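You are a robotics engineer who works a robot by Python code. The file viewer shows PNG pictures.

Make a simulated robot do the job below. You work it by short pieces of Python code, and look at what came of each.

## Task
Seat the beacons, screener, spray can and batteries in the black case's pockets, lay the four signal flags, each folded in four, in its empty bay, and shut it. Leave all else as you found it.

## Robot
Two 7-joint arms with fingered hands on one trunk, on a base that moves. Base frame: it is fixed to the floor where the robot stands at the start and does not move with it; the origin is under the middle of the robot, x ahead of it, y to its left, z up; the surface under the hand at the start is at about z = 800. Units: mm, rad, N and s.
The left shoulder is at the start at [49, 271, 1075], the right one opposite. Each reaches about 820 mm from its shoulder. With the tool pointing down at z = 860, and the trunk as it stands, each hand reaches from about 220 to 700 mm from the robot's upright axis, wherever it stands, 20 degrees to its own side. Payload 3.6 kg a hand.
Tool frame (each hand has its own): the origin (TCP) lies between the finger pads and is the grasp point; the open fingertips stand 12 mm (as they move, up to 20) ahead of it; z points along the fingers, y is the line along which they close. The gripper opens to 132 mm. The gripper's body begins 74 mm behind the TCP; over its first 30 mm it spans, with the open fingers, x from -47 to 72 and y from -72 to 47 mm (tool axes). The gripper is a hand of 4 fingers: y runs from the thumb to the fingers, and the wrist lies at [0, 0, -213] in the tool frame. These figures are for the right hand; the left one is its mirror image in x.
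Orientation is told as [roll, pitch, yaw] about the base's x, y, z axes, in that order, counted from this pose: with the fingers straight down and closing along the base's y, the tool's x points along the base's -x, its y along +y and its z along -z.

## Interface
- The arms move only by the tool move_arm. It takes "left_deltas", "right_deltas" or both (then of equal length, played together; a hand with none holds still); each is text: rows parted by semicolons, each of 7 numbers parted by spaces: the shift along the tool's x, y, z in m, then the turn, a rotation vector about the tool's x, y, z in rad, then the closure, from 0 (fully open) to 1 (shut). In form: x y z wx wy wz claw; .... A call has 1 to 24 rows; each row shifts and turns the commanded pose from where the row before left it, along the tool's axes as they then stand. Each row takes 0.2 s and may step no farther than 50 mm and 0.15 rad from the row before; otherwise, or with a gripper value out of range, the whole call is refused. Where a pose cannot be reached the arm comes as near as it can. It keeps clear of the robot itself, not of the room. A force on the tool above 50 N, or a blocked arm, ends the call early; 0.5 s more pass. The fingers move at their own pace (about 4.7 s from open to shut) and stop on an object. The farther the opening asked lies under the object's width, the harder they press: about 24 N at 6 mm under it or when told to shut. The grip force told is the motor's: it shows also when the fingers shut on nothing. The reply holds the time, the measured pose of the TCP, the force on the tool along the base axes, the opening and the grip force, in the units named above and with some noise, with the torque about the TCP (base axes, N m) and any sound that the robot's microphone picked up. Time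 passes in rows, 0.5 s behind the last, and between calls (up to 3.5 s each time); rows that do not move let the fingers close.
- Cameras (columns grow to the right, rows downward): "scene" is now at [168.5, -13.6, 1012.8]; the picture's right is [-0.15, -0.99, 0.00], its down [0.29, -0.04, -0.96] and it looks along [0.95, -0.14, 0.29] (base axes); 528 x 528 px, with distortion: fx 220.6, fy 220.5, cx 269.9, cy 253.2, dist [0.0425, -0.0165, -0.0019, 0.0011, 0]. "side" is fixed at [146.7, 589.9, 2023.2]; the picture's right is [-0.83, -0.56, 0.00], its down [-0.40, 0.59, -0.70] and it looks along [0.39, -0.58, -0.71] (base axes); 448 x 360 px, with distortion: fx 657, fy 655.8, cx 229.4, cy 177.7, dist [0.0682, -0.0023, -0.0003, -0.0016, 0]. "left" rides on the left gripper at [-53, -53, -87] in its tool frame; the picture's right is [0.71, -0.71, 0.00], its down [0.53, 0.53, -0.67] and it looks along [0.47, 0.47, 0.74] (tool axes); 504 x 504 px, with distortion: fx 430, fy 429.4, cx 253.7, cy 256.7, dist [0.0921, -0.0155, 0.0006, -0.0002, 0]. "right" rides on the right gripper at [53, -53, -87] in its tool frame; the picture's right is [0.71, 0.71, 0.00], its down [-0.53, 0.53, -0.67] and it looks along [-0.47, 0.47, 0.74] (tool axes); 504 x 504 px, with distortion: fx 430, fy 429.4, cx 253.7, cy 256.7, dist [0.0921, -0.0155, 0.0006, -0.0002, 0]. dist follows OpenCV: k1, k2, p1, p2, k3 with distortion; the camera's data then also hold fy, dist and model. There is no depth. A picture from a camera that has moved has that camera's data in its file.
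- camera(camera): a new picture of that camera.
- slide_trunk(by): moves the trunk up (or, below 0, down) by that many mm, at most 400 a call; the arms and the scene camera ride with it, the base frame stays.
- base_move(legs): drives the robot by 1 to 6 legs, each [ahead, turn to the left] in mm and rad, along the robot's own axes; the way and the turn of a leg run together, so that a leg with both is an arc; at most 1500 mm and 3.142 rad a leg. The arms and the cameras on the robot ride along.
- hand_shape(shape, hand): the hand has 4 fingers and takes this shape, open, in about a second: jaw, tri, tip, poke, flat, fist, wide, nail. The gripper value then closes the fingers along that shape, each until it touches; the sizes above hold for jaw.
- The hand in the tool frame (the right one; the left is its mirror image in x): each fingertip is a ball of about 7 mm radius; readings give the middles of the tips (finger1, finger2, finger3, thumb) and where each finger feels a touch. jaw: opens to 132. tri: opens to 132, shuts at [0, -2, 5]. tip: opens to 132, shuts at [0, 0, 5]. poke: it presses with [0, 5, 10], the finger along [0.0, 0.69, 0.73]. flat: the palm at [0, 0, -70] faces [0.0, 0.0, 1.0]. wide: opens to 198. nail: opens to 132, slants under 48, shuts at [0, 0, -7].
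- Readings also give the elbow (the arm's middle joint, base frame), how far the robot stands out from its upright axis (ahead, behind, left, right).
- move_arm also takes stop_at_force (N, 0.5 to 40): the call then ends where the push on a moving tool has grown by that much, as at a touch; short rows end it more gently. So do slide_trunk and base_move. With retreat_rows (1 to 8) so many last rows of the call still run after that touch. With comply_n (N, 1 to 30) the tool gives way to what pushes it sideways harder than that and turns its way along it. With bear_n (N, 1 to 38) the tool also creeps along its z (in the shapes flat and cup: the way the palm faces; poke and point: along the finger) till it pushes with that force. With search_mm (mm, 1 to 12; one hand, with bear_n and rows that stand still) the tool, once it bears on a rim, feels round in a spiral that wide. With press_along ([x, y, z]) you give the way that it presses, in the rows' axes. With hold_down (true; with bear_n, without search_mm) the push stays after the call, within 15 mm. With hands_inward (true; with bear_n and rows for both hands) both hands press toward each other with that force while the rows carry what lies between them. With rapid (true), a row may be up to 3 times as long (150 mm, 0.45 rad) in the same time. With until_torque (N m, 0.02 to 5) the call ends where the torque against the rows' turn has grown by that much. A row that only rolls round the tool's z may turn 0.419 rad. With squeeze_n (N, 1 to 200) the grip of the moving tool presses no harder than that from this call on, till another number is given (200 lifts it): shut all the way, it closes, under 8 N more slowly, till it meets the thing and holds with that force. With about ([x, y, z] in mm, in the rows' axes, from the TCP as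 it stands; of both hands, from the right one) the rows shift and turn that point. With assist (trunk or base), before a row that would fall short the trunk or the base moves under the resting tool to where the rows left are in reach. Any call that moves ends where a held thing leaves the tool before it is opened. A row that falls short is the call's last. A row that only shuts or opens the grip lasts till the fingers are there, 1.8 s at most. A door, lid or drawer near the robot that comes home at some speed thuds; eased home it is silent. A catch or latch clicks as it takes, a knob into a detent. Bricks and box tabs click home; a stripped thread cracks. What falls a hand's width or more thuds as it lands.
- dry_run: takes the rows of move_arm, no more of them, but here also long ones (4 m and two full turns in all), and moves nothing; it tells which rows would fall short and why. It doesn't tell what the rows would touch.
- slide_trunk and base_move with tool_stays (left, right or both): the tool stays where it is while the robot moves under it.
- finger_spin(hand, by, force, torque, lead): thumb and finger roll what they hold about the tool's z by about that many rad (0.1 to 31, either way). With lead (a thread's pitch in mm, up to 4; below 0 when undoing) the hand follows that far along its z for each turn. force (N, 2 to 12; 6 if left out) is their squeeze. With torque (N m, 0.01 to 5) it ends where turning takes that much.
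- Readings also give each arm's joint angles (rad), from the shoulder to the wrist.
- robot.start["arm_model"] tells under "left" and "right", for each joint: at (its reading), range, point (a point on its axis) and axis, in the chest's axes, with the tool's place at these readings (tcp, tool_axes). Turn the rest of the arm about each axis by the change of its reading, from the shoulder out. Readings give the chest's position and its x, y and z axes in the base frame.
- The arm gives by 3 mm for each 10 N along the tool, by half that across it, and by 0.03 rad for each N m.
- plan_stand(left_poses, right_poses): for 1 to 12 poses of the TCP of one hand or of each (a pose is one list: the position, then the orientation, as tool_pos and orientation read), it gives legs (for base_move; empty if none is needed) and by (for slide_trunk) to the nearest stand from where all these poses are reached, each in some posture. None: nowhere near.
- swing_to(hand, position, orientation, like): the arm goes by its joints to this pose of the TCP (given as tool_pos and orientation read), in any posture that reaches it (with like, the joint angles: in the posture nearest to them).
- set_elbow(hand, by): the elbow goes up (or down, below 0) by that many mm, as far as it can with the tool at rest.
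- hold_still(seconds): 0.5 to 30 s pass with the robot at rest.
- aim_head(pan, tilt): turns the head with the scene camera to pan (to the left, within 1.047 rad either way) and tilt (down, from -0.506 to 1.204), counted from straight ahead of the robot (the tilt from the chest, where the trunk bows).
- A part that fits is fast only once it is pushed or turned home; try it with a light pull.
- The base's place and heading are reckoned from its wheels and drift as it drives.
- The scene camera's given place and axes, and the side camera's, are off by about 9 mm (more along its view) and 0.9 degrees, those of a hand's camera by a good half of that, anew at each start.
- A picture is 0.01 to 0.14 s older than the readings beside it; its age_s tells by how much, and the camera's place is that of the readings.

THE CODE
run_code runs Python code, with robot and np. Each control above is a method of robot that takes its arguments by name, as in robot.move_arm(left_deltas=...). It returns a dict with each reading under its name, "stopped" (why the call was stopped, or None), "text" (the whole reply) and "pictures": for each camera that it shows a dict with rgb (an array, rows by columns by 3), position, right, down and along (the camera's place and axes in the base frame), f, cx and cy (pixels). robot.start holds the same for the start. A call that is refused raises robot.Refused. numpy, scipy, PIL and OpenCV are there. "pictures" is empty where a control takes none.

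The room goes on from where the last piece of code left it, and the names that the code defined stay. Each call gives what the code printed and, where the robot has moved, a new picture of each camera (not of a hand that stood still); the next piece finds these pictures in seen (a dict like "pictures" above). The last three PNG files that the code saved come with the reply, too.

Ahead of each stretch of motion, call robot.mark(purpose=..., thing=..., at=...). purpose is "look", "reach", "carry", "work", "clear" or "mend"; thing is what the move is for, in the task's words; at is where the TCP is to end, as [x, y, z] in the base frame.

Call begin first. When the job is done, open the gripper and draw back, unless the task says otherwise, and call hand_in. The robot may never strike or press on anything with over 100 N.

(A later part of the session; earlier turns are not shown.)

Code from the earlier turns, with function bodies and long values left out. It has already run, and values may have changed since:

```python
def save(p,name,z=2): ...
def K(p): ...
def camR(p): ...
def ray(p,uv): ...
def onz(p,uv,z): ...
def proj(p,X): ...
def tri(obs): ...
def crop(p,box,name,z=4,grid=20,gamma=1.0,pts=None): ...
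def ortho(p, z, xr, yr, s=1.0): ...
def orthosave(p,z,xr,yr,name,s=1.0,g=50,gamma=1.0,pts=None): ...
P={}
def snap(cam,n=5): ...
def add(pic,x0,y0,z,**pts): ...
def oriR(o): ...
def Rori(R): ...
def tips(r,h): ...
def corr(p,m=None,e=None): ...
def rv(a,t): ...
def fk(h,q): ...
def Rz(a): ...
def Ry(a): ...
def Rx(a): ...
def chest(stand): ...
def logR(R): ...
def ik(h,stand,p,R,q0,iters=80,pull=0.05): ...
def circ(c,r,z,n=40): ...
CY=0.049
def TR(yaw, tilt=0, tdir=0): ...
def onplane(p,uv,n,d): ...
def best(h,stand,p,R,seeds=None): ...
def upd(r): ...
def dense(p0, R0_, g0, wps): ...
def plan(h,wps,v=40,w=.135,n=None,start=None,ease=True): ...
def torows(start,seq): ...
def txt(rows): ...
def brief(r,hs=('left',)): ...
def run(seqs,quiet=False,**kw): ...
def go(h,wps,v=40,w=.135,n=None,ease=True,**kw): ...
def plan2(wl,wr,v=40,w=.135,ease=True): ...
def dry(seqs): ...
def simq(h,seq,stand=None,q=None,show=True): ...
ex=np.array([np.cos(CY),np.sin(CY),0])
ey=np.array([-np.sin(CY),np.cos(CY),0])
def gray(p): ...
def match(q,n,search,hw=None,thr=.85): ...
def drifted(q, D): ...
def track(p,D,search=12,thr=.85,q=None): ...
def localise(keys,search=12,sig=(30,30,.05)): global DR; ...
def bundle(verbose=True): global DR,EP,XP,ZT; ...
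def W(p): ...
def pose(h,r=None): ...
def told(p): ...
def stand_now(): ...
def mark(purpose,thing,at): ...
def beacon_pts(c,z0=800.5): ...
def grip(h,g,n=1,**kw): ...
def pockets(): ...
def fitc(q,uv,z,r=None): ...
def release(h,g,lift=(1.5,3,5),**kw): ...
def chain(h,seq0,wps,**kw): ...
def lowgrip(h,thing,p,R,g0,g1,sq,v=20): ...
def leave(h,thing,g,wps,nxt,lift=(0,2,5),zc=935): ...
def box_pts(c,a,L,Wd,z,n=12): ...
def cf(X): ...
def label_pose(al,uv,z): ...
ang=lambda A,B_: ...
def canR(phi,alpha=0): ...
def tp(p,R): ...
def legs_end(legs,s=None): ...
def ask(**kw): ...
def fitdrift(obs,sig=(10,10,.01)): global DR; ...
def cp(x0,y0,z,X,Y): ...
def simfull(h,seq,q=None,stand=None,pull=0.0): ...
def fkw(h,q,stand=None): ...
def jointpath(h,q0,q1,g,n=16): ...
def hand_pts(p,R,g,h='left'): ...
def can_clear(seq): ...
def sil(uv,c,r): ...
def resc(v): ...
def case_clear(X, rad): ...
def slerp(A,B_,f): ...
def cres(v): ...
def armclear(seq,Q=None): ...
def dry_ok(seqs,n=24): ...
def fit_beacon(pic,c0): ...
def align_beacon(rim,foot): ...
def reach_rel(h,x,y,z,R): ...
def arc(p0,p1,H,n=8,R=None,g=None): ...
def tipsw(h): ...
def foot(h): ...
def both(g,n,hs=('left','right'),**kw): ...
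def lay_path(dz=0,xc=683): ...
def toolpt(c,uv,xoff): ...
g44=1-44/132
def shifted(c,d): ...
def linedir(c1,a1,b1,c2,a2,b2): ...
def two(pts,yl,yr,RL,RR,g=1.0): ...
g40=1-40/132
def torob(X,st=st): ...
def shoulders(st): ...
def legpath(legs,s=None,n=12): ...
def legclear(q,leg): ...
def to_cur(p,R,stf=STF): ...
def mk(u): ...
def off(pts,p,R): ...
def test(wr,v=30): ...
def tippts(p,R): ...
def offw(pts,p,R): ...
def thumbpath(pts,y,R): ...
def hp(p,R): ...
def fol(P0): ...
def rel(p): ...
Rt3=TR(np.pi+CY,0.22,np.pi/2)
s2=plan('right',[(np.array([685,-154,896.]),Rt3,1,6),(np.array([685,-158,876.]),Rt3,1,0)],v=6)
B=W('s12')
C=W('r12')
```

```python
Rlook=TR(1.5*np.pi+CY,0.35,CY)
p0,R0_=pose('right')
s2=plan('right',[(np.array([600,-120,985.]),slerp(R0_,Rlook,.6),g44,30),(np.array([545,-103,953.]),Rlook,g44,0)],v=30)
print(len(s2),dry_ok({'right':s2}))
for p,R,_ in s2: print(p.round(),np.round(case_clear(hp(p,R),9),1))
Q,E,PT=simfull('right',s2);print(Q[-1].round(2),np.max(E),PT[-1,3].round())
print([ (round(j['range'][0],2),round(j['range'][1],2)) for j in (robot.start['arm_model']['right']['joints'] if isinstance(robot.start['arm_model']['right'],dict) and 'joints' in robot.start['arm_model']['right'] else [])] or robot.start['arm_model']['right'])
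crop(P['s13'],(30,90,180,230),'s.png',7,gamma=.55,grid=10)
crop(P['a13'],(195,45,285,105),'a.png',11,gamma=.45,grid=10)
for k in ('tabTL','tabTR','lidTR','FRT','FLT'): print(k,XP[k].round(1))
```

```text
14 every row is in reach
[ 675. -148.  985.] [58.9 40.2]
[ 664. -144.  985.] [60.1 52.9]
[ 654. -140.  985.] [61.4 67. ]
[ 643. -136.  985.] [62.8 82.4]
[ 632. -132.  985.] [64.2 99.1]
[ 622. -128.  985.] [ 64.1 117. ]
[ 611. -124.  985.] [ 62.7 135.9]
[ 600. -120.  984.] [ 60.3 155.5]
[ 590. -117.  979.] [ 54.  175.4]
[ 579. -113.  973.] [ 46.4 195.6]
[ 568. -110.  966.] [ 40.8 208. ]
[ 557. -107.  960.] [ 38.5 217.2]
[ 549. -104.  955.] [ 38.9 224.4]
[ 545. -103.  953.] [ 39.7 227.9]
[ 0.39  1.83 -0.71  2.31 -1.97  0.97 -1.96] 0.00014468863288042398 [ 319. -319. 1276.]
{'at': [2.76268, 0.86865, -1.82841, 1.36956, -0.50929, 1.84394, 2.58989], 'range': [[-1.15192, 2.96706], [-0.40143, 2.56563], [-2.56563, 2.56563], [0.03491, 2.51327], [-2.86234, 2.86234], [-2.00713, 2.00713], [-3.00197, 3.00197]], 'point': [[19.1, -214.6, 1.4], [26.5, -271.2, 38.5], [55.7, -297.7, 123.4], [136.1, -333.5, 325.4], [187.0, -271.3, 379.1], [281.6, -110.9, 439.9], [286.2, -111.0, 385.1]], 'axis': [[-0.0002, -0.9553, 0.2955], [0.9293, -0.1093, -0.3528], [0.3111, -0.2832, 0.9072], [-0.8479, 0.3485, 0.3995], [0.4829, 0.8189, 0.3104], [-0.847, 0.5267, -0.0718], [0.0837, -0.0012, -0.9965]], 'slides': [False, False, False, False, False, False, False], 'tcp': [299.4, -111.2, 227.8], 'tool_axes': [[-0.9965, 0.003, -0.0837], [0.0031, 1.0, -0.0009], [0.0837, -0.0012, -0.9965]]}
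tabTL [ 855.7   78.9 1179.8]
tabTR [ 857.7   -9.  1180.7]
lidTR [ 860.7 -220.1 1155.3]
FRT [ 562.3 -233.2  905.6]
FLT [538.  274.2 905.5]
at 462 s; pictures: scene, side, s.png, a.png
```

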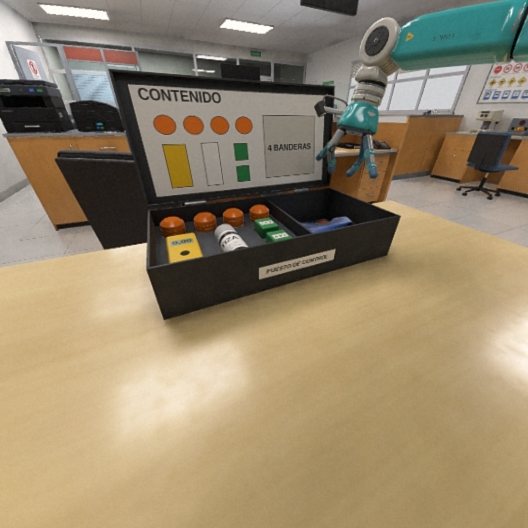

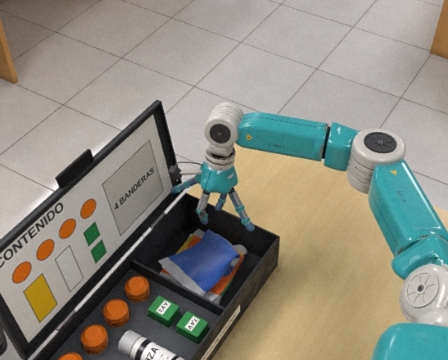

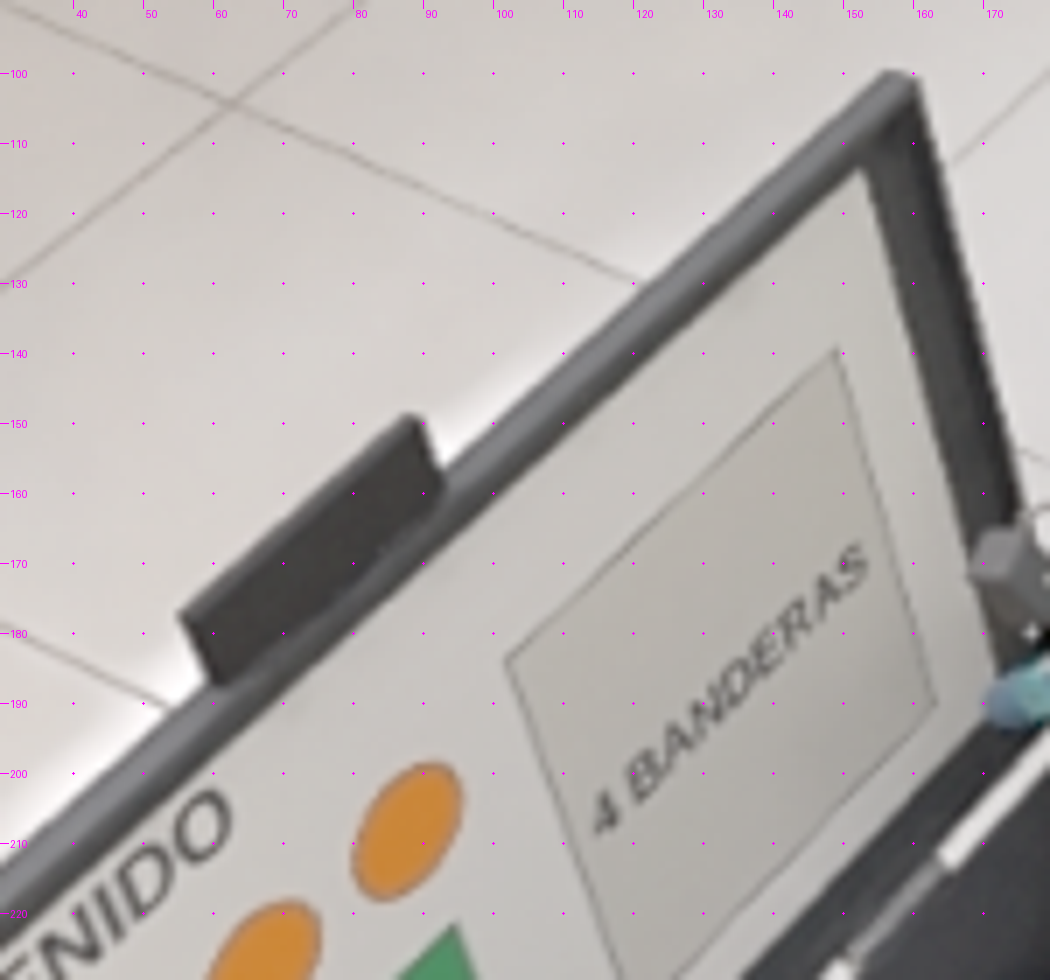

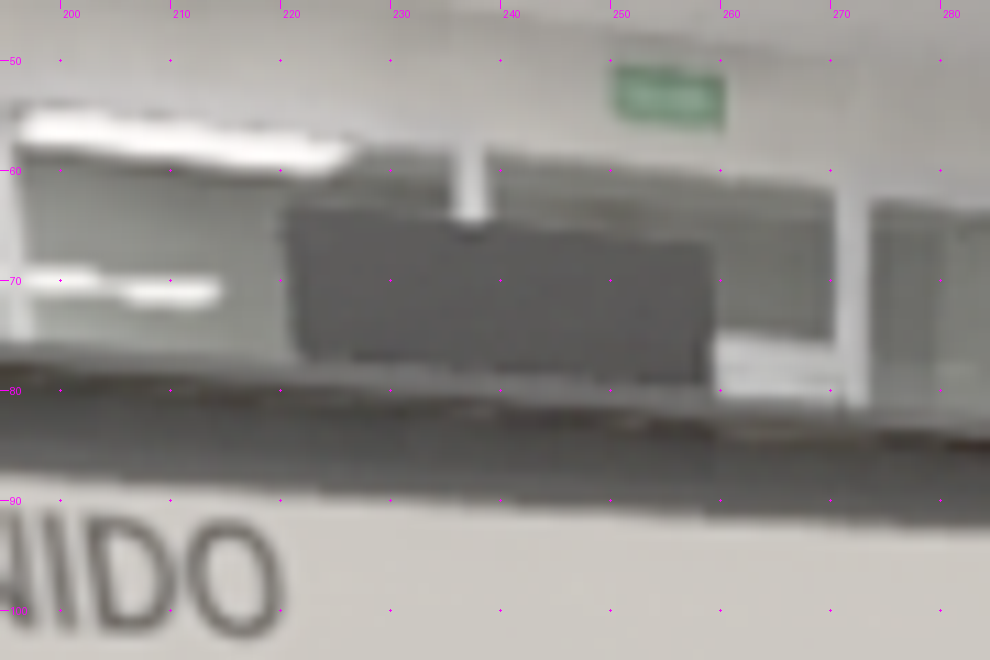

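```python
mark('look','blue signal flag',[545,-103,953])
r=run({'right':s2})
P['r14']=snap('right',6)
crop(P['r14'],(130,0,504,300),'r.png',3,gamma=.6)
```

```text
right pos [542.0, -108.9, 953.8] ori [0.349, 0.002, -1.541] F [0.0, 0.0, -0.2] w 43.4 gf 0.2 q [0.396, 1.81, -0.712, 2.293, -1.955, 0.993, -1.972]
   right joints allow a turn about the tool's z of : [5.585, -1.047]
   stops so far : 1
at 465 s; pictures: scene, right, side, r.png
```

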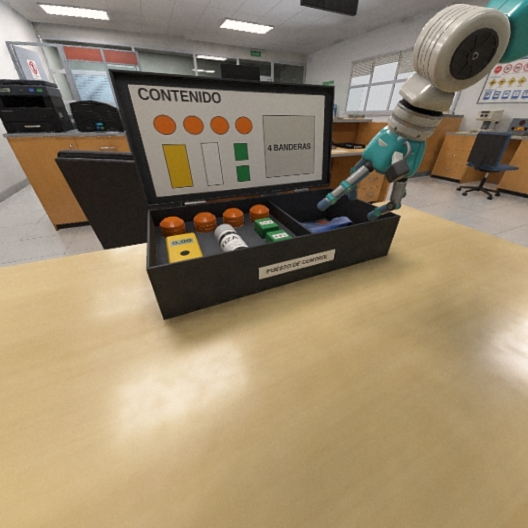

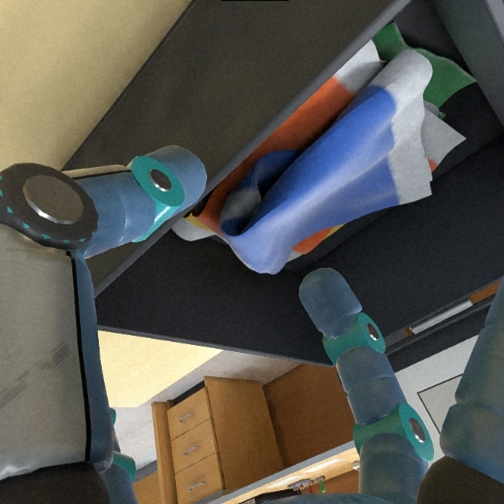

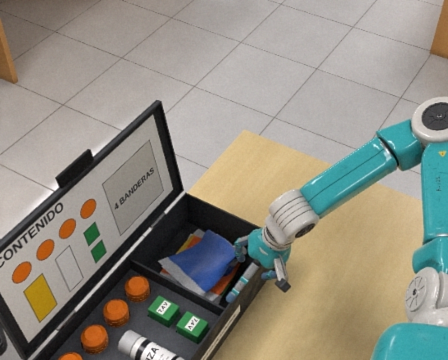

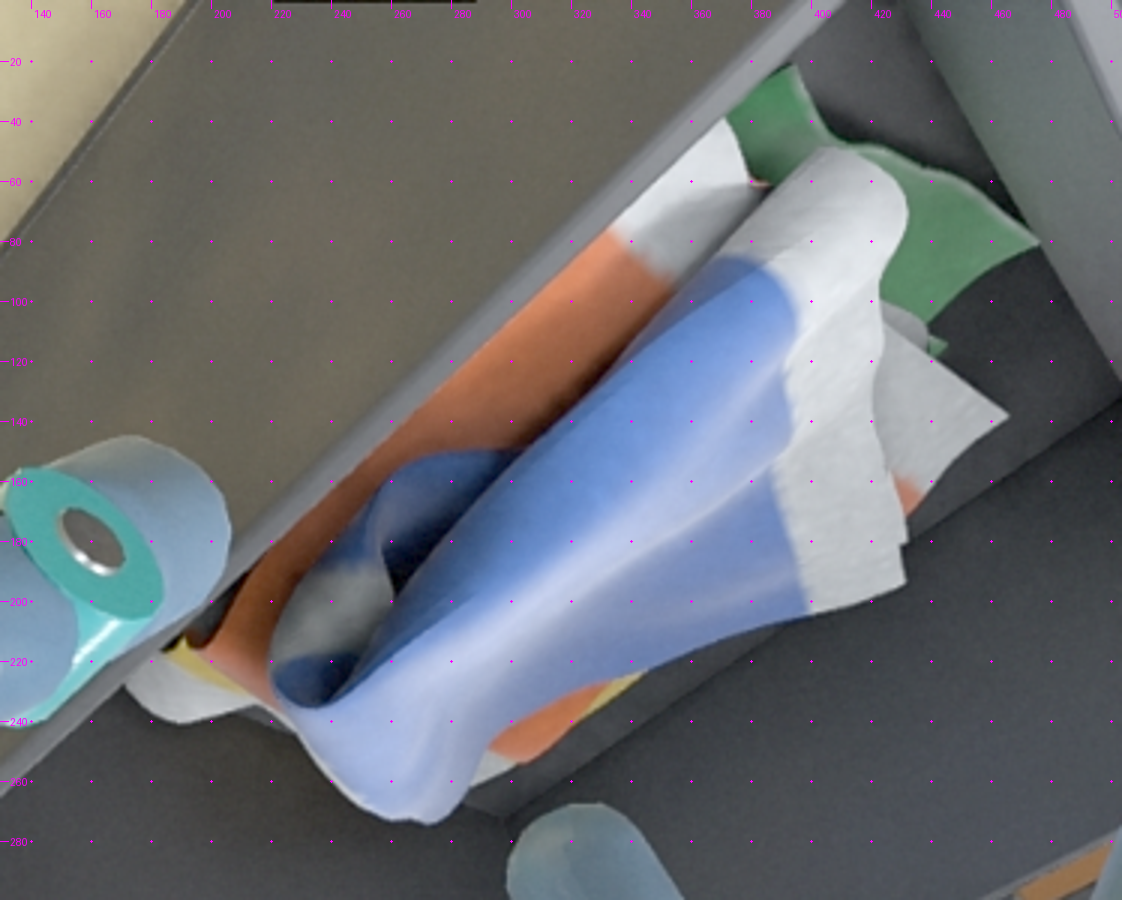

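```python
C=W('r14');B=W('s13');C12=W('r12')
print('stripe end',tri([(C,(240,188)),(B,(233.5,266))]))
print('stripe start',tri([(C,(222,219)),(B,(239,257.5))]))
for uv in [(255,165),(262,156),(275,150),(290,149),(303,149)]: print(uv,onz(C,uv,842).round(),onz(C,uv,850).round())
for uv in [(232,269),(229,273),(226,275),(222.5,275.5)]: print('side',uv,onz(B,uv,842).round(),onz(B,uv,850).round())
print('top far corner',tri([(C,(431,194)),(B,(157.3,260.7))]))
print('top far grey',tri([(C,(400,204)),(B,(168,256))]))
print('top near grey',tri([(C,(370,85)),(B,(205.5,292))]))
print('red far corner',tri([(C,(465,138)),(B,(159,273))]), 'red far grey',tri([(C,(437,166)),(B,(160,270))]))
orthosave(C,848,(590,790),(-230,0),'o.png',4,25,gamma=.7)
```

```text
stripe end (array([ 620.383, -144.761,  851.07 ]), [np.float64(0.037583948140861086), np.float64(0.03758394814091138)])
stripe start (array([ 617.574, -161.481,  864.709]), [np.float64(0.68171226034281), np.float64(0.6817122603426766)])
(255, 165) [ 622. -132.  842.] [ 615. -128.  850.]
(262, 156) [ 621. -125.  842.] [ 613. -121.  850.]
(275, 150) [ 623. -117.  842.] [ 616. -114.  850.]
(290, 149) [ 630. -111.  842.] [ 623. -108.  850.]
(303, 149) [ 637. -106.  842.] [ 629. -104.  850.]
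side (232, 269) [ 622. -142.  842.] [ 619. -137.  850.]
side (229, 273) [ 622. -129.  842.] [ 618. -124.  850.]
side (226, 275) [ 624. -121.  842.] [ 621. -116.  850.]
side (222.5, 275.5) [ 630. -116.  842.] [ 626. -111.  850.]
top far corner (array([778.971, -73.19 , 829.438]), [np.float64(1.2301484311577755), np.float64(1.2301484311578452)])
top far grey (array([766.21 , -95.522, 830.394]), [np.float64(2.1983738367021646), np.float64(2.1983738367018795)])
top near grey (array([635.401, -59.549, 839.565]), [np.float64(1.4432647958594622), np.float64(1.4432647958593738)])
red far corner (array([747.413, -39.556, 831.703]), [np.float64(9.192134310233353), np.float64(9.19213431023342)]) red far grey (array([760.419, -58.756, 823.386]), [np.float64(2.043172524822017), np.float64(2.043172524821818)])
at 465 s; pictures: o.png
```

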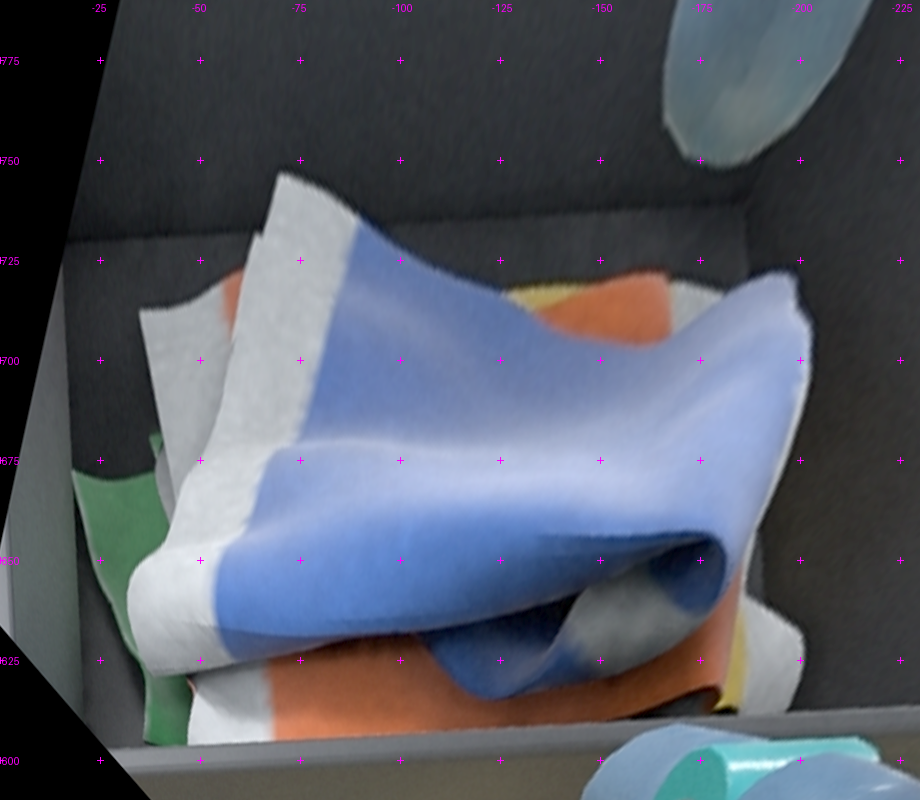

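```python
def curve_match(A,pa,B,pb):
    pb=np.array(pb,float);dense_b=np.concatenate([np.linspace(pb[i],pb[i+1],30) for i in range(len(pb)-1)])
    out=[]
    for a in pa:
        res=[tri([(A,a),(B,tuple(b))]) for b in dense_b]
        k=int(np.argmin([r_[1][0] for r_ in res]));out.append(res[k][0]);print(a,dense_b[k].round(1),res[k][0].round(1),round(res[k][1][0],1))
    return np.array(out)
C12=W('r12');B=W('s13');C=W('r14')
X=curve_match(C12,[(220,223),(260,213),(300,201),(335,186),(370,170),(400,155),(435,137)],B,[(239,255),(232,245),(225,239),(216,233),(208,228.5)])
print('r14');X2=curve_match(C12,[(220,223),(260,213),(300,201),(335,186),(370,170),(400,155),(435,137)],C,[(220,222),(223,237),(230,248),(240,262),(255,272),(272,274),(283,269)])
print('red near fold corner',tri([(C12,(247,224)),(C,(197,216))]),tri([(C12,(247,224)),(B,(243,257))]))
print('red far grey corner',tri([(C12,(447,66)),(C,(304,254))]),tri([(C12,(447,66)),(B,(194,235))]))
crop(P['r12'],(190,90,504,260),'r.png',4,gamma=.7)
```

```text
(220, 223) [235.4 249.8] [ 626.7 -161.   886.7] 0.0
(260, 213) [237.1 252.2] [ 633.8 -179.3  853.8] 0.0
(300, 201) [226.2 240. ] [ 664.6 -181.3  873.6] 0.0
(335, 186) [221.3 236.5] [ 682.7 -188.1  866.8] 0.0
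(370, 170) [216.3 233.2] [ 700.8 -194.3  860. ] 0.0
(400, 155) [212.1 230.8] [ 716.2 -199.6  852.8] 0.1
(435, 137) [208.  228.5] [ 734.  -207.1  841.4] 0.6
r14
(220, 223) [222.5 234.4] [ 619.1 -164.5  872.8] 0.0
(260, 213) [227.6 244.2] [ 638.4 -176.2  864.4] 0.0
(300, 201) [230. 248.] [ 657.4 -188.4  852. ] 0.0
(335, 186) [222.8 236. ] [ 672.7 -202.5  825.1] 0.0
(370, 170) [221.6 229.8] [ 691.8 -215.7  801.3] 0.0
(400, 155) [220.2 223. ] [ 709.9 -228.1  776.6] 0.0
(435, 137) [270.2 273.8] [ 734.3 -208.2  837.1] 0.1
red near fold corner (array([ 619.512, -181.019,  847.162]), [np.float64(1.0204462845640825), np.float64(1.0204462845641178)]) (array([ 618.707, -181.748,  845.643]), [np.float64(0.755139281438628), np.float64(0.755139281438693)])
red far grey corner (array([ 756.819, -182.875,  824.486]), [np.float64(0.515499891089298), np.float64(0.5154998910892624)]) (array([ 756.459, -182.566,  827.493]), [np.float64(0.0032122286229905434), np.float64(0.0032122286228060738)])
at 465 s; pictures: r.png
```

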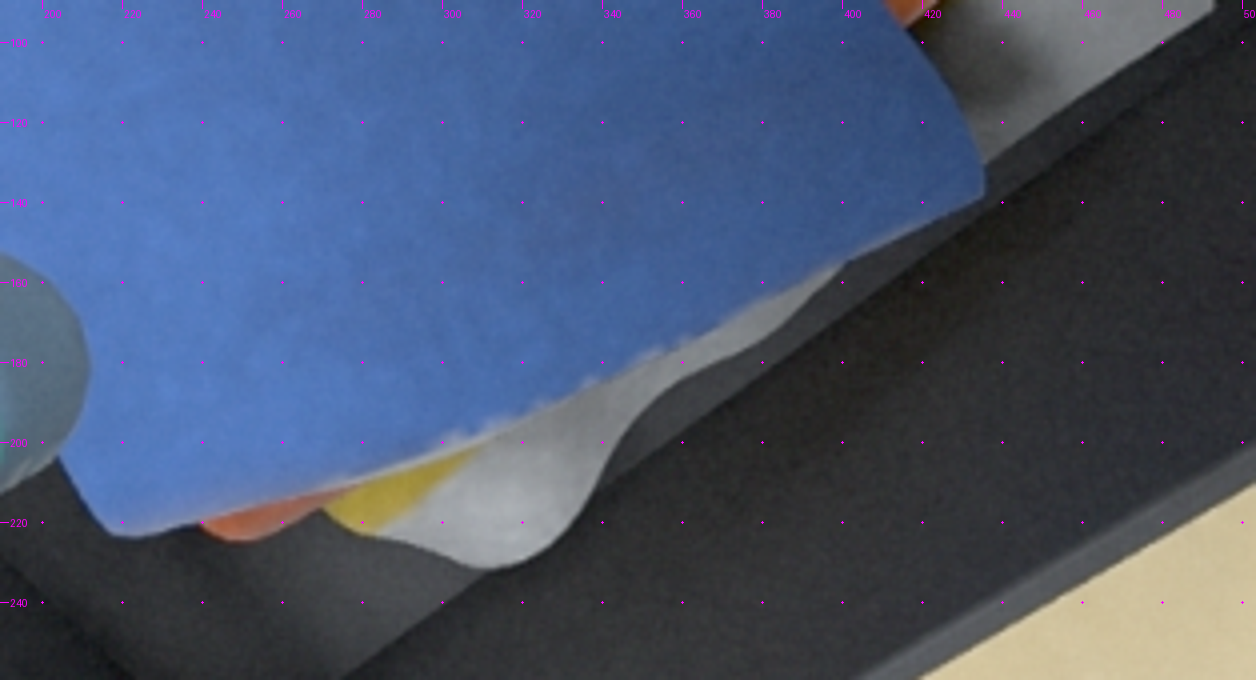

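```python
for k,tcp,pts in (('a6',np.array([390.5,409,819.5]),[(294,272),(291,279),(285.5,290),(274,291),(280,250),(287,262)]),('a7',np.array([390.3,407.7,881.4]),[(286.5,236),(285.5,220),(284,203),(272,255),(260,255)])):
    for uv in pts:
        X=onplane(W(k),uv,np.array([1.,0,0]),tcp[0]);print(k,uv,(X-tcp).round(1))
crop(P['a6'],(250,235,310,305),'a.png',12,gamma=.7,grid=10);crop(P['a7'],(240,190,300,270),'b.png',12,gamma=.7,grid=10)
```

```text
a6 (294, 272) [  0.  -63.7  51.5]
a6 (291, 279) [  0.  -61.   36.7]
a6 (285.5, 290) [  0.  -55.1  10.3]
a6 (274, 291) [  0.  -38.   -2.6]
a6 (280, 250) [  0.  -43.4  79.2]
a6 (287, 262) [  0.  -53.4  64. ]
a7 (286.5, 236) [  0.  -48.8  40.9]
a7 (285.5, 220) [  0.  -46.3  60.9]
a7 (284, 203) [  0.  -43.4  79.6]
a7 (272, 255) [  0.  -32.1   4.9]
a7 (260, 255) [  0.  -15.2  -2.7]
at 465 s; pictures: a.png, b.png
```

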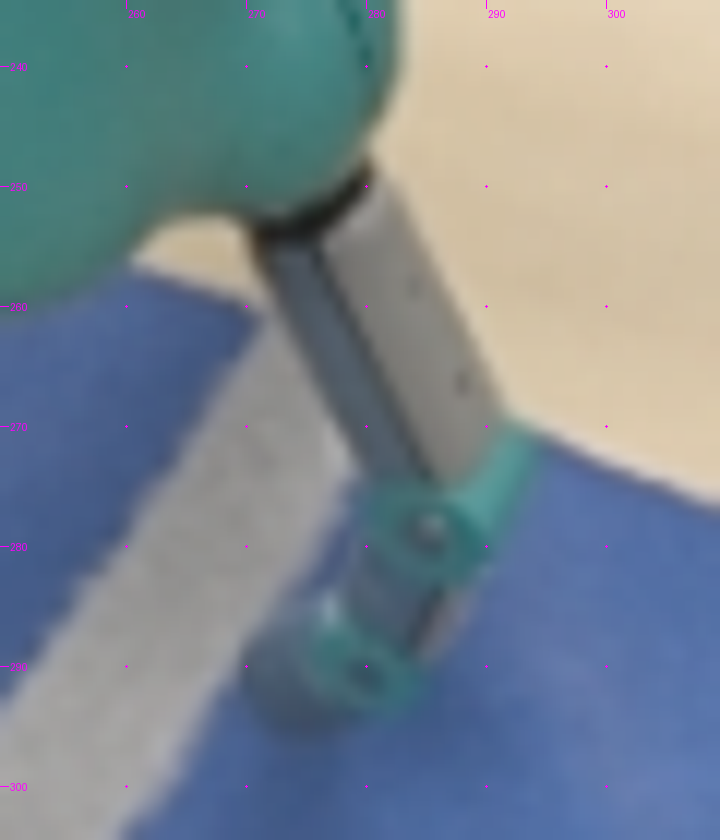

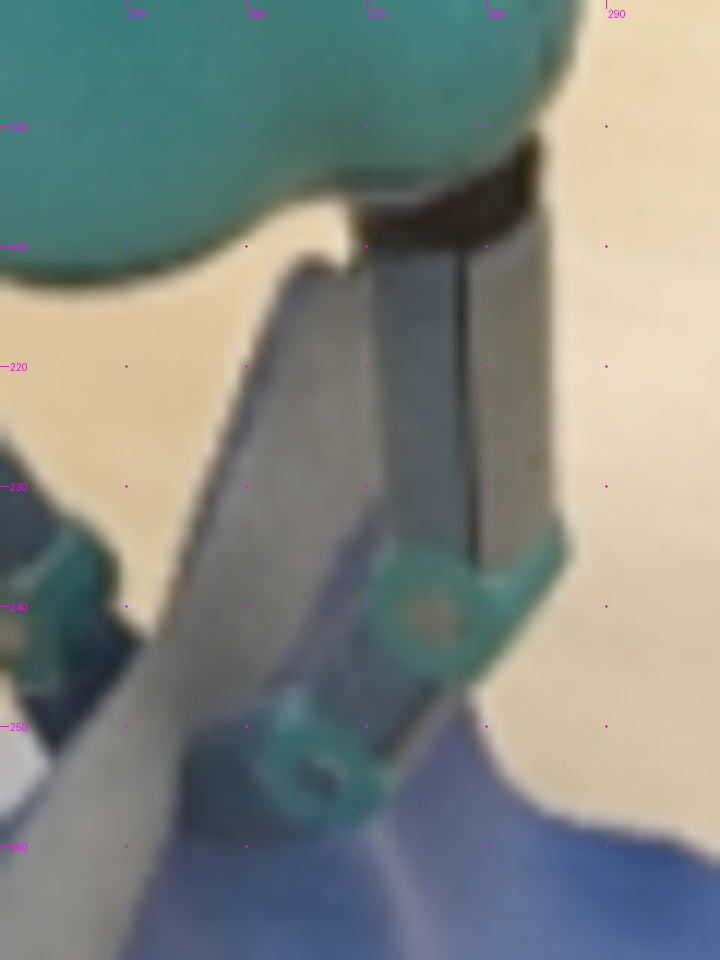

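```python
def handpts(p,R,op):
    k=37+op*0.25;t=7+op/2
    sp=83+12*min(1,op/30)
    pts=[[sp,0,-8*min(1,op/30)],[-sp,0,-8*min(1,op/30)],[78,0,-26],[-78,0,-26],[60,0,-50],[-60,0,-50],[0,t,5],[0,-t,5],[0,t+14,-4],[0,(t+14+k)/2,-20],[0,k,-37],[0,(k+35)/2,-56],[0,-t-16,-6],[0,-k-9,-38]]+[[37*np.cos(a),37*np.sin(a),-84] for a in np.arange(8)*np.pi/4]+[[53,-53,-95],[62,-62,-87]]
    return p+np.array(pts)@R.T
def wall_clear(X,rad=8.5):
    L=X-XP['FRT'];u=L@ex;v=L@ey;z=X[:,2]
    def box(u0,u1,v0,v1,zt):
        du=np.maximum(np.maximum(u0-u,u-u1),0);dv=np.maximum(np.maximum(v0-v,v-v1),0);dz=np.maximum(z-zt,0)
        return (np.sqrt(du**2+dv**2+dz**2)-rad).min()
    return np.array([box(0,4,0,508,906),box(0,251,0,4,906),box(246,251,0,508,906),box(0,251,216,508,896),case_clear(X,rad)[1]])
yb=-0.26
Rp=TR(np.pi+yb,0.18,-np.pi/2+yb);g26=1-26/132
p0,R0_=pose('right')
PF=np.array([672,-176,0.])
s2=plan('right',[(np.array([610,-135,968.]),slerp(R0_,Rp,.55),g26,30),(PF+[-3,6,945],Rp,g26,15),(PF+[0,3,897],Rp,g26,0)],v=30)
print(len(s2),dry_ok({'right':s2}))
for p,R,g in s2+[(PF+[0,0,z],Rp,g26) for z in (880,870,862)]: print(p.round(),wall_clear(handpts(p,R,132*(1-g))).round())
Q,E,PT=simfull('right',s2);print(Q[-1].round(2),np.max(E))
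```

```text
17 every row is in reach
[ 549. -106.  955.] [ 39.  57. 216.  59. 218.]
[ 557. -110.  957.] [ 35.  58. 210.  61. 211.]
[ 566. -114.  958.] [ 33.  60. 205.  64. 206.]
[ 574. -118.  960.] [ 33.  62. 190.  68. 190.]
[ 583. -122.  962.] [ 36.  65. 173.  73. 171.]
[ 591. -126.  964.] [ 41.  68. 157.  80. 154.]
[ 599. -130.  966.] [ 47.  72. 143.  88. 137.]
[ 608. -134.  967.] [ 54.  74. 130.  98. 122.]
[ 617. -139.  965.] [ 59.  75. 116. 105. 107.]
[ 626. -145.  962.] [ 54.  75. 103. 106.  93.]
[ 635. -150.  958.] [ 49.  67.  91. 109.  80.]
[ 645. -155.  955.] [ 45.  60.  80. 110.  68.]
[ 654. -161.  951.] [ 42.  53.  70. 113.  59.]
[ 663. -166.  947.] [ 40.  47.  62. 117.  51.]
[ 670. -171.  929.] [ 27.  31.  46. 112.  43.]
[ 671. -172.  907.] [ 12.  15.  37. 103.  37.]
[ 672. -173.  897.] [ 11.  11.  36. 101.  35.]
[ 672. -176.  880.] [ 11.   6.  36. 101.  32.]
[ 672. -176.  870.] [ 11.   6.  36. 100.  30.]
[ 672. -176.  862.] [ 11.   5.  36. 100.  29.]
[ 0.72  1.24 -0.73  1.33 -1.88  1.58 -0.8 ] 0.00012564117684266663
at 465 s; pictures: scene, side
```

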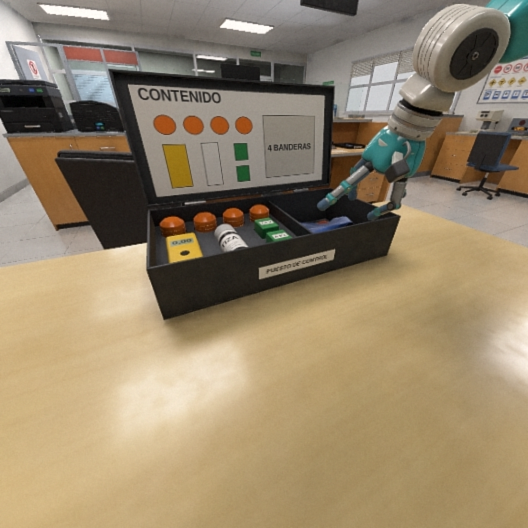

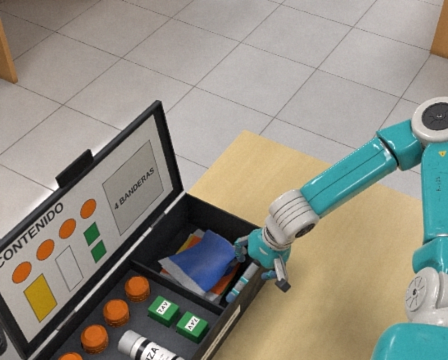

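```python
mark('mend','blue signal flag',PF+[0,0,862])
r=run({'right':s2})
P['r15']=snap('right',6);P['s15']=snap('side',4);P['a15']=snap('scene',4)
save(P['r15'],'r.png',2);crop(P['a15'],(280,150,400,250),'a.png',8,gamma=.65,grid=10)
print(tipsw('right'))
```

```text
right pos [668.7, -180.0, 896.0] ori [0.187, 0.002, 2.869] F [-0.4, 0.3, -0.6] w 25.5 gf 0.0 q [0.73, 1.216, -0.749, 1.293, -1.892, 1.59, -0.815]
   right joints allow a turn about the tool's z of : [4.189, -2.094]
   stops so far : 1
[[ 759.415 -194.862  900.663]
 [ 666.982 -192.741  894.198]
 [ 582.273 -147.736  902.102]
 [ 676.511 -154.917  887.326]]
at 469 s; pictures: scene, right, side, r.png, a.png
```

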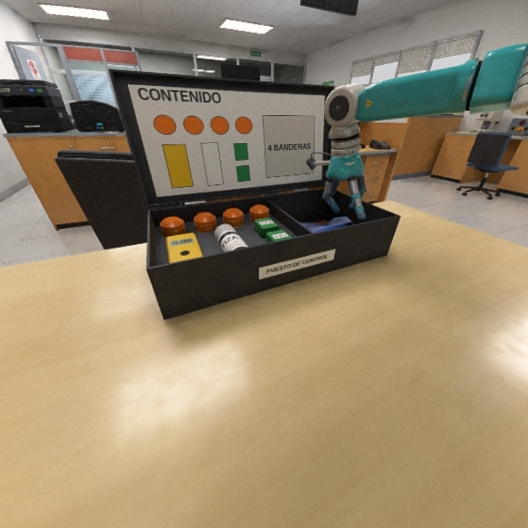

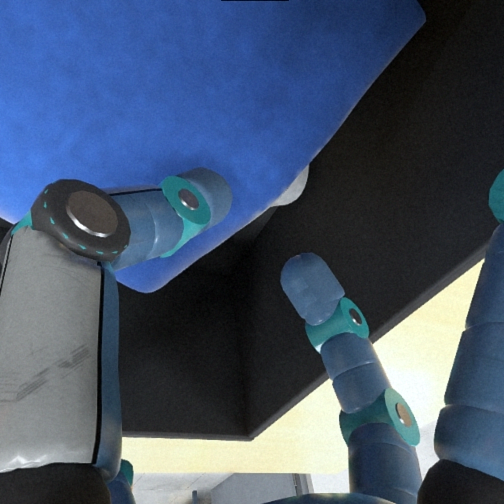

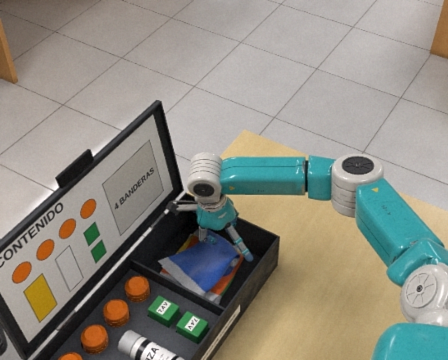

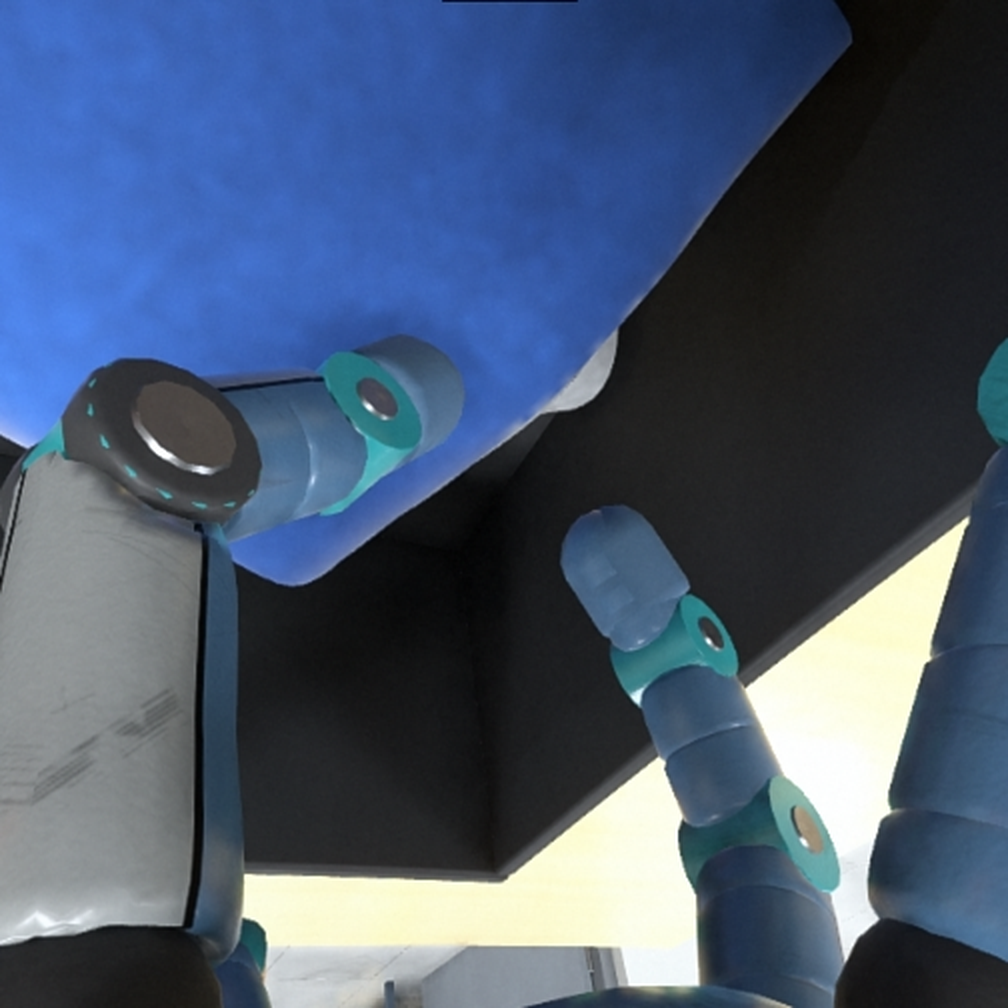

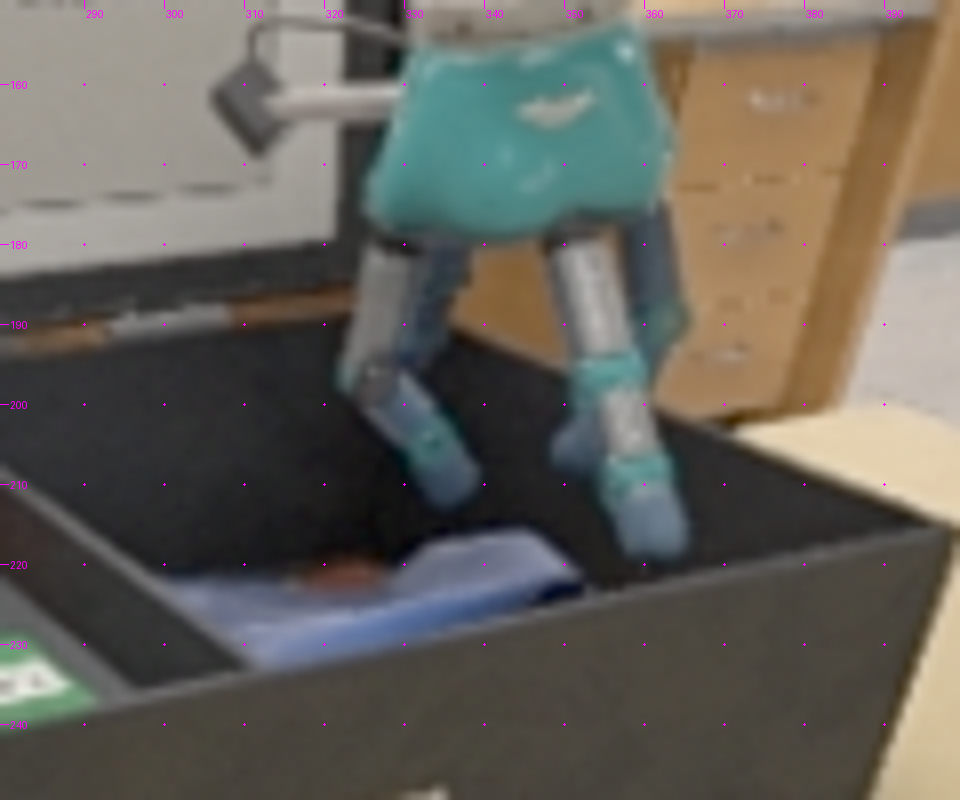

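```python
C15=W('r15')
print('near corner',tri([(C15,(150,292)),(C12,(220,223))]),'far',tri([(C15,(426,19)),(C12,(435,134))]))
sil=[(150,292),(185,268),(235,231),(270,205),(310,162),(350,113),(385,62),(426,19)]
X=curve_match(C12,[(260,213),(300,201),(335,186),(370,170),(400,155)],C15,sil)
for uv in sil: print(uv,[onz(C15,uv,z)[:2].round() for z in (860,868,875)])
for uv in [(251,437),(372,342),(484,258)]: print('wall',onz(C15,uv,905.5).round(1))
for uv in [(251,435),(371,339),(483,252)]: print('wall in',onz(C15,uv,905.5).round(1))
```

```text
near corner (array([ 621.819, -161.814,  878.268]), [np.float64(1.3282802754635765), np.float64(1.3282802754634544)]) far (array([ 735.162, -204.165,  843.827]), [np.float64(0.06963692431841781), np.float64(0.0696369243185133)])
(260, 213) [205.7 252.7] [ 640.7 -174.6  869.7] 0.0
(300, 201) [254.3 216.7] [ 662.7 -183.2  867.8] 0.0
(335, 186) [296.2 176.8] [ 682.2 -188.6  865. ] 0.1
(370, 170) [339.  126.5] [ 700.  -195.9  855.5] 0.1
(400, 155) [376.6  74.3] [ 715.4 -203.8  841.6] 0.1
(150, 292) [array([ 598., -169.]), array([ 609., -165.]), array([ 617., -162.])]
(185, 268) [array([ 619., -176.]), array([ 628., -172.]), array([ 635., -168.])]
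(235, 231) [array([ 647., -185.]), array([ 654., -180.]), array([ 660., -176.])]
(270, 205) [array([ 664., -190.]), array([ 670., -185.]), array([ 675., -181.])]
(310, 162) [array([ 687., -193.]), array([ 691., -187.]), array([ 694., -183.])]
(350, 113) [array([ 707., -193.]), array([ 710., -188.]), array([ 712., -183.])]
(385, 62) [array([ 723., -192.]), array([ 725., -187.]), array([ 726., -182.])]
(426, 19) [array([ 737., -194.]), array([ 737., -188.]), array([ 738., -184.])]
wall [ 562.5 -234.9  905.5]
wall [ 655.3 -230.9  905.5]
wall [ 703.8 -229.1  905.5]
wall in [ 564.9 -233.5  905.5]
wall in [ 656.8 -229.1  905.5]
wall in [ 705.4 -226.4  905.5]
at 469 s; pictures: none, as the robot has not moved
```

```python
PF=np.array([671,-179.,0]);cl=np.array([np.sin(-yb),np.cos(yb),0])
mark('mend','blue signal flag',PF+[0,0,862])
r=go('right',[(PF+[0,0,886],Rp,g26,4),(PF+[0,0,862],Rp,g26,0)],v=6,stop_at_force=3)
P['r16']=snap('right',3);save(P['r16'],'r.png',2)
P['a16']=snap('scene',4);crop(P['a16'],(280,150,400,250),'a.png',8,gamma=.65,grid=10)
```

```text
right pos [668.3, -185.2, 862.1] ori [0.178, 0.0, 2.869] F [-0.3, 0.0, 0.0] w 25.5 gf 0.1 q [0.693, 1.18, -0.766, 1.239, -1.911, 1.517, -0.841]
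   right joints allow a turn about the tool's z of : [4.189, -2.094]
   stops so far : 1
at 471 s; pictures: scene, right, side, r.png, a.png
```

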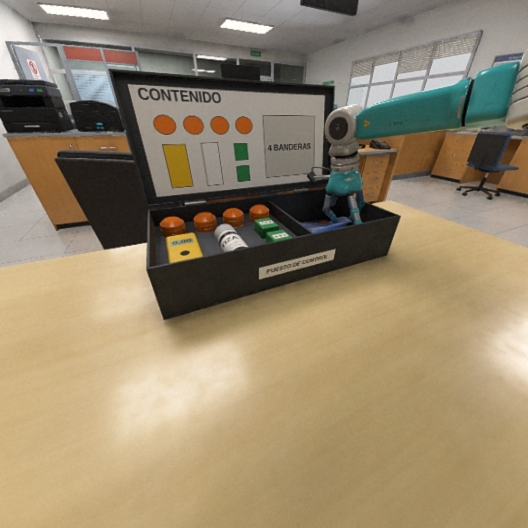

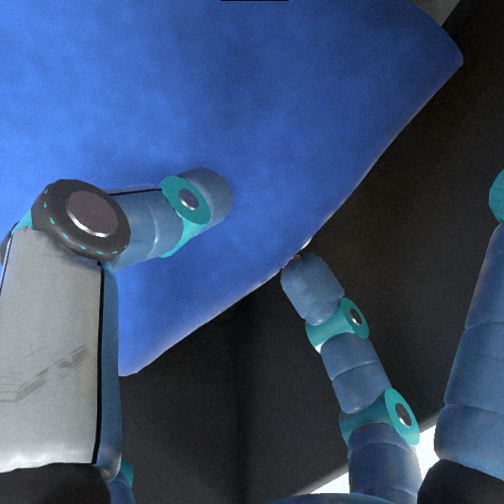

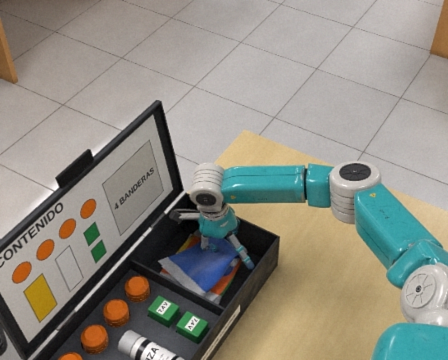

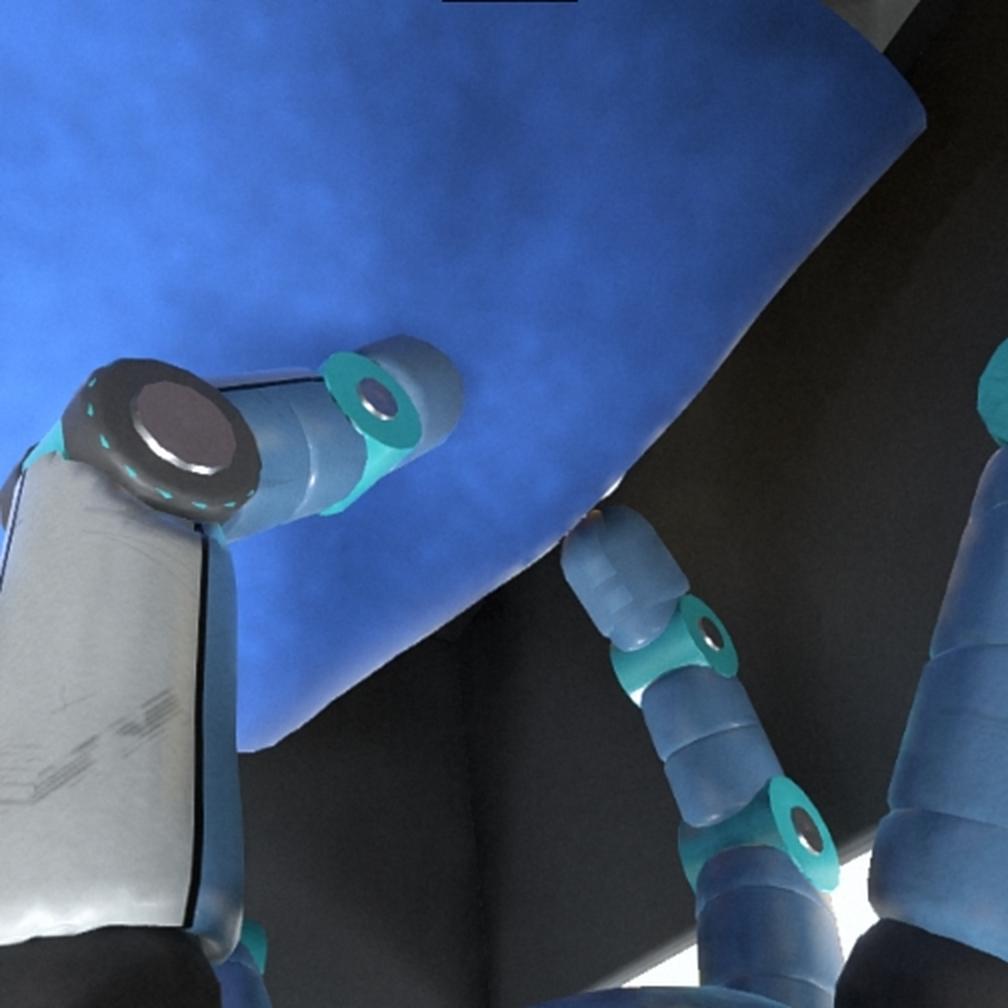

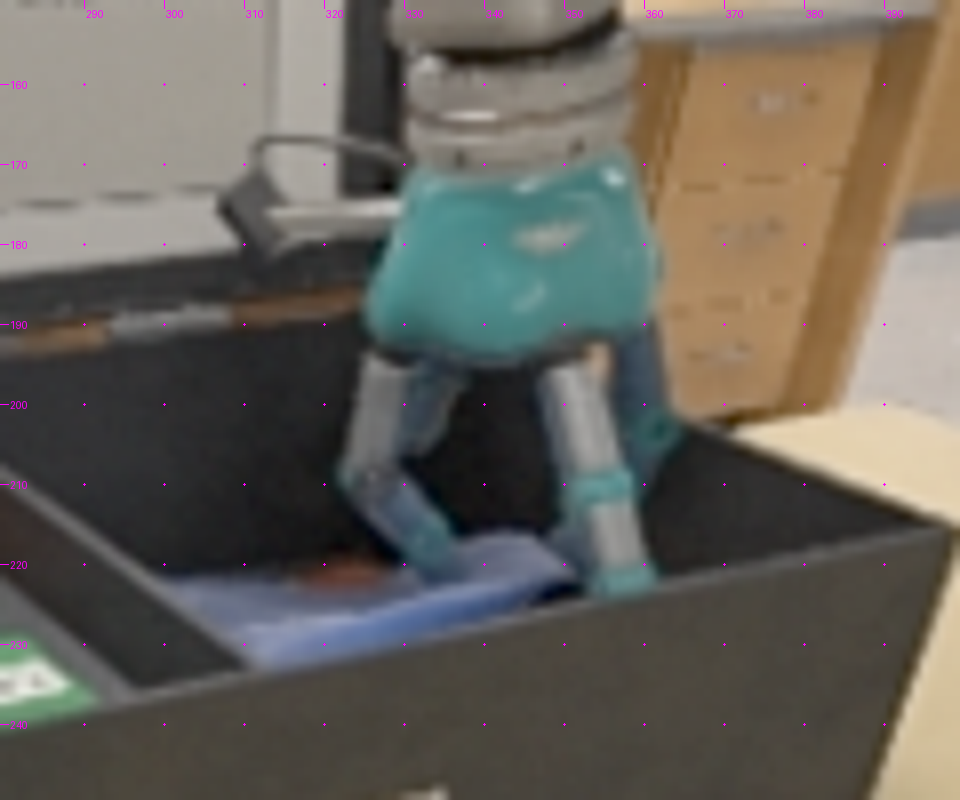

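```python
Rq=TR(np.pi+yb,0.06,np.pi/2+yb)
seq=[(PF+cl*12*f+[0,0,862-2*f],slerp(Rp,Rq,f),g26+(1-g26)*min(1,f*1.1)) for f in np.arange(1,6)/5]
for p,R,g in seq: print(wall_clear(handpts(p,R,132*(1-g)+5)).round())
r=run({'right':seq})
grip('right',1.0,2)
pq=seq[-1][0]
r=go('right',[(pq+[0,8,50],Rq,1.0,0)],v=12)
P['r17']=snap('right',3);save(P['r17'],'r.png',2)
P['a17']=snap('scene',4);crop(P['a17'],(280,150,400,250),'a.png',8,gamma=.65,grid=10)
P['s17']=snap('side',4);crop(P['s17'],(130,180,290,330),'s.png',6,gamma=.7)
```

```text
[ 11.   2.  37. 102.  30.]
[ 14.   4.  38. 103.  31.]
[ 17.   6.  40. 103.  32.]
[ 19.   8.  41. 104.  33.]
[ 21.   9.  42. 105.  33.]
right pos [671.3, -175.2, 860.7] ori [-0.066, 0.0, 2.869] F [-0.1, 0.2, 0.1] w 0.0 gf 0.1 q [0.586, 1.218, -0.644, 1.237, -1.733, 1.375, -0.949]
   right joints allow a turn about the tool's z of : [4.014, -1.92]
   stops so far : 1
right pos [671.1, -174.9, 860.7] ori [-0.066, 0.0, 2.869] F [-0.4, -0.1, 0.0] w 0.0 gf 24.5 q [0.586, 1.218, -0.646, 1.239, -1.735, 1.375, -0.949]
   left_mean force : [0.36, -0.41, -0.54]
   right_mean force : [-0.1, 0.12, 0.11]
   right joints allow a turn about the tool's z of : [4.014, -1.92]
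   stops so far : 1
tips [[82.3, -0.4, 1.0], [0.0, 6.4, 10.5], [-81.1, -0.3, 2.3], [-0.2, -6.3, 7.3]]
right pos [670.5, -167.2, 910.1] ori [-0.056, -0.002, 2.87] F [-0.1, 0.3, -0.5] w 0.0 gf 24.2 q [0.634, 1.285, -0.627, 1.325, -1.7, 1.466, -0.888]
   right joints allow a turn about the tool's z of : [4.189, -2.094]
   stops so far : 1
at 475 s; pictures: scene, right, side, r.png, a.png, s.png
```

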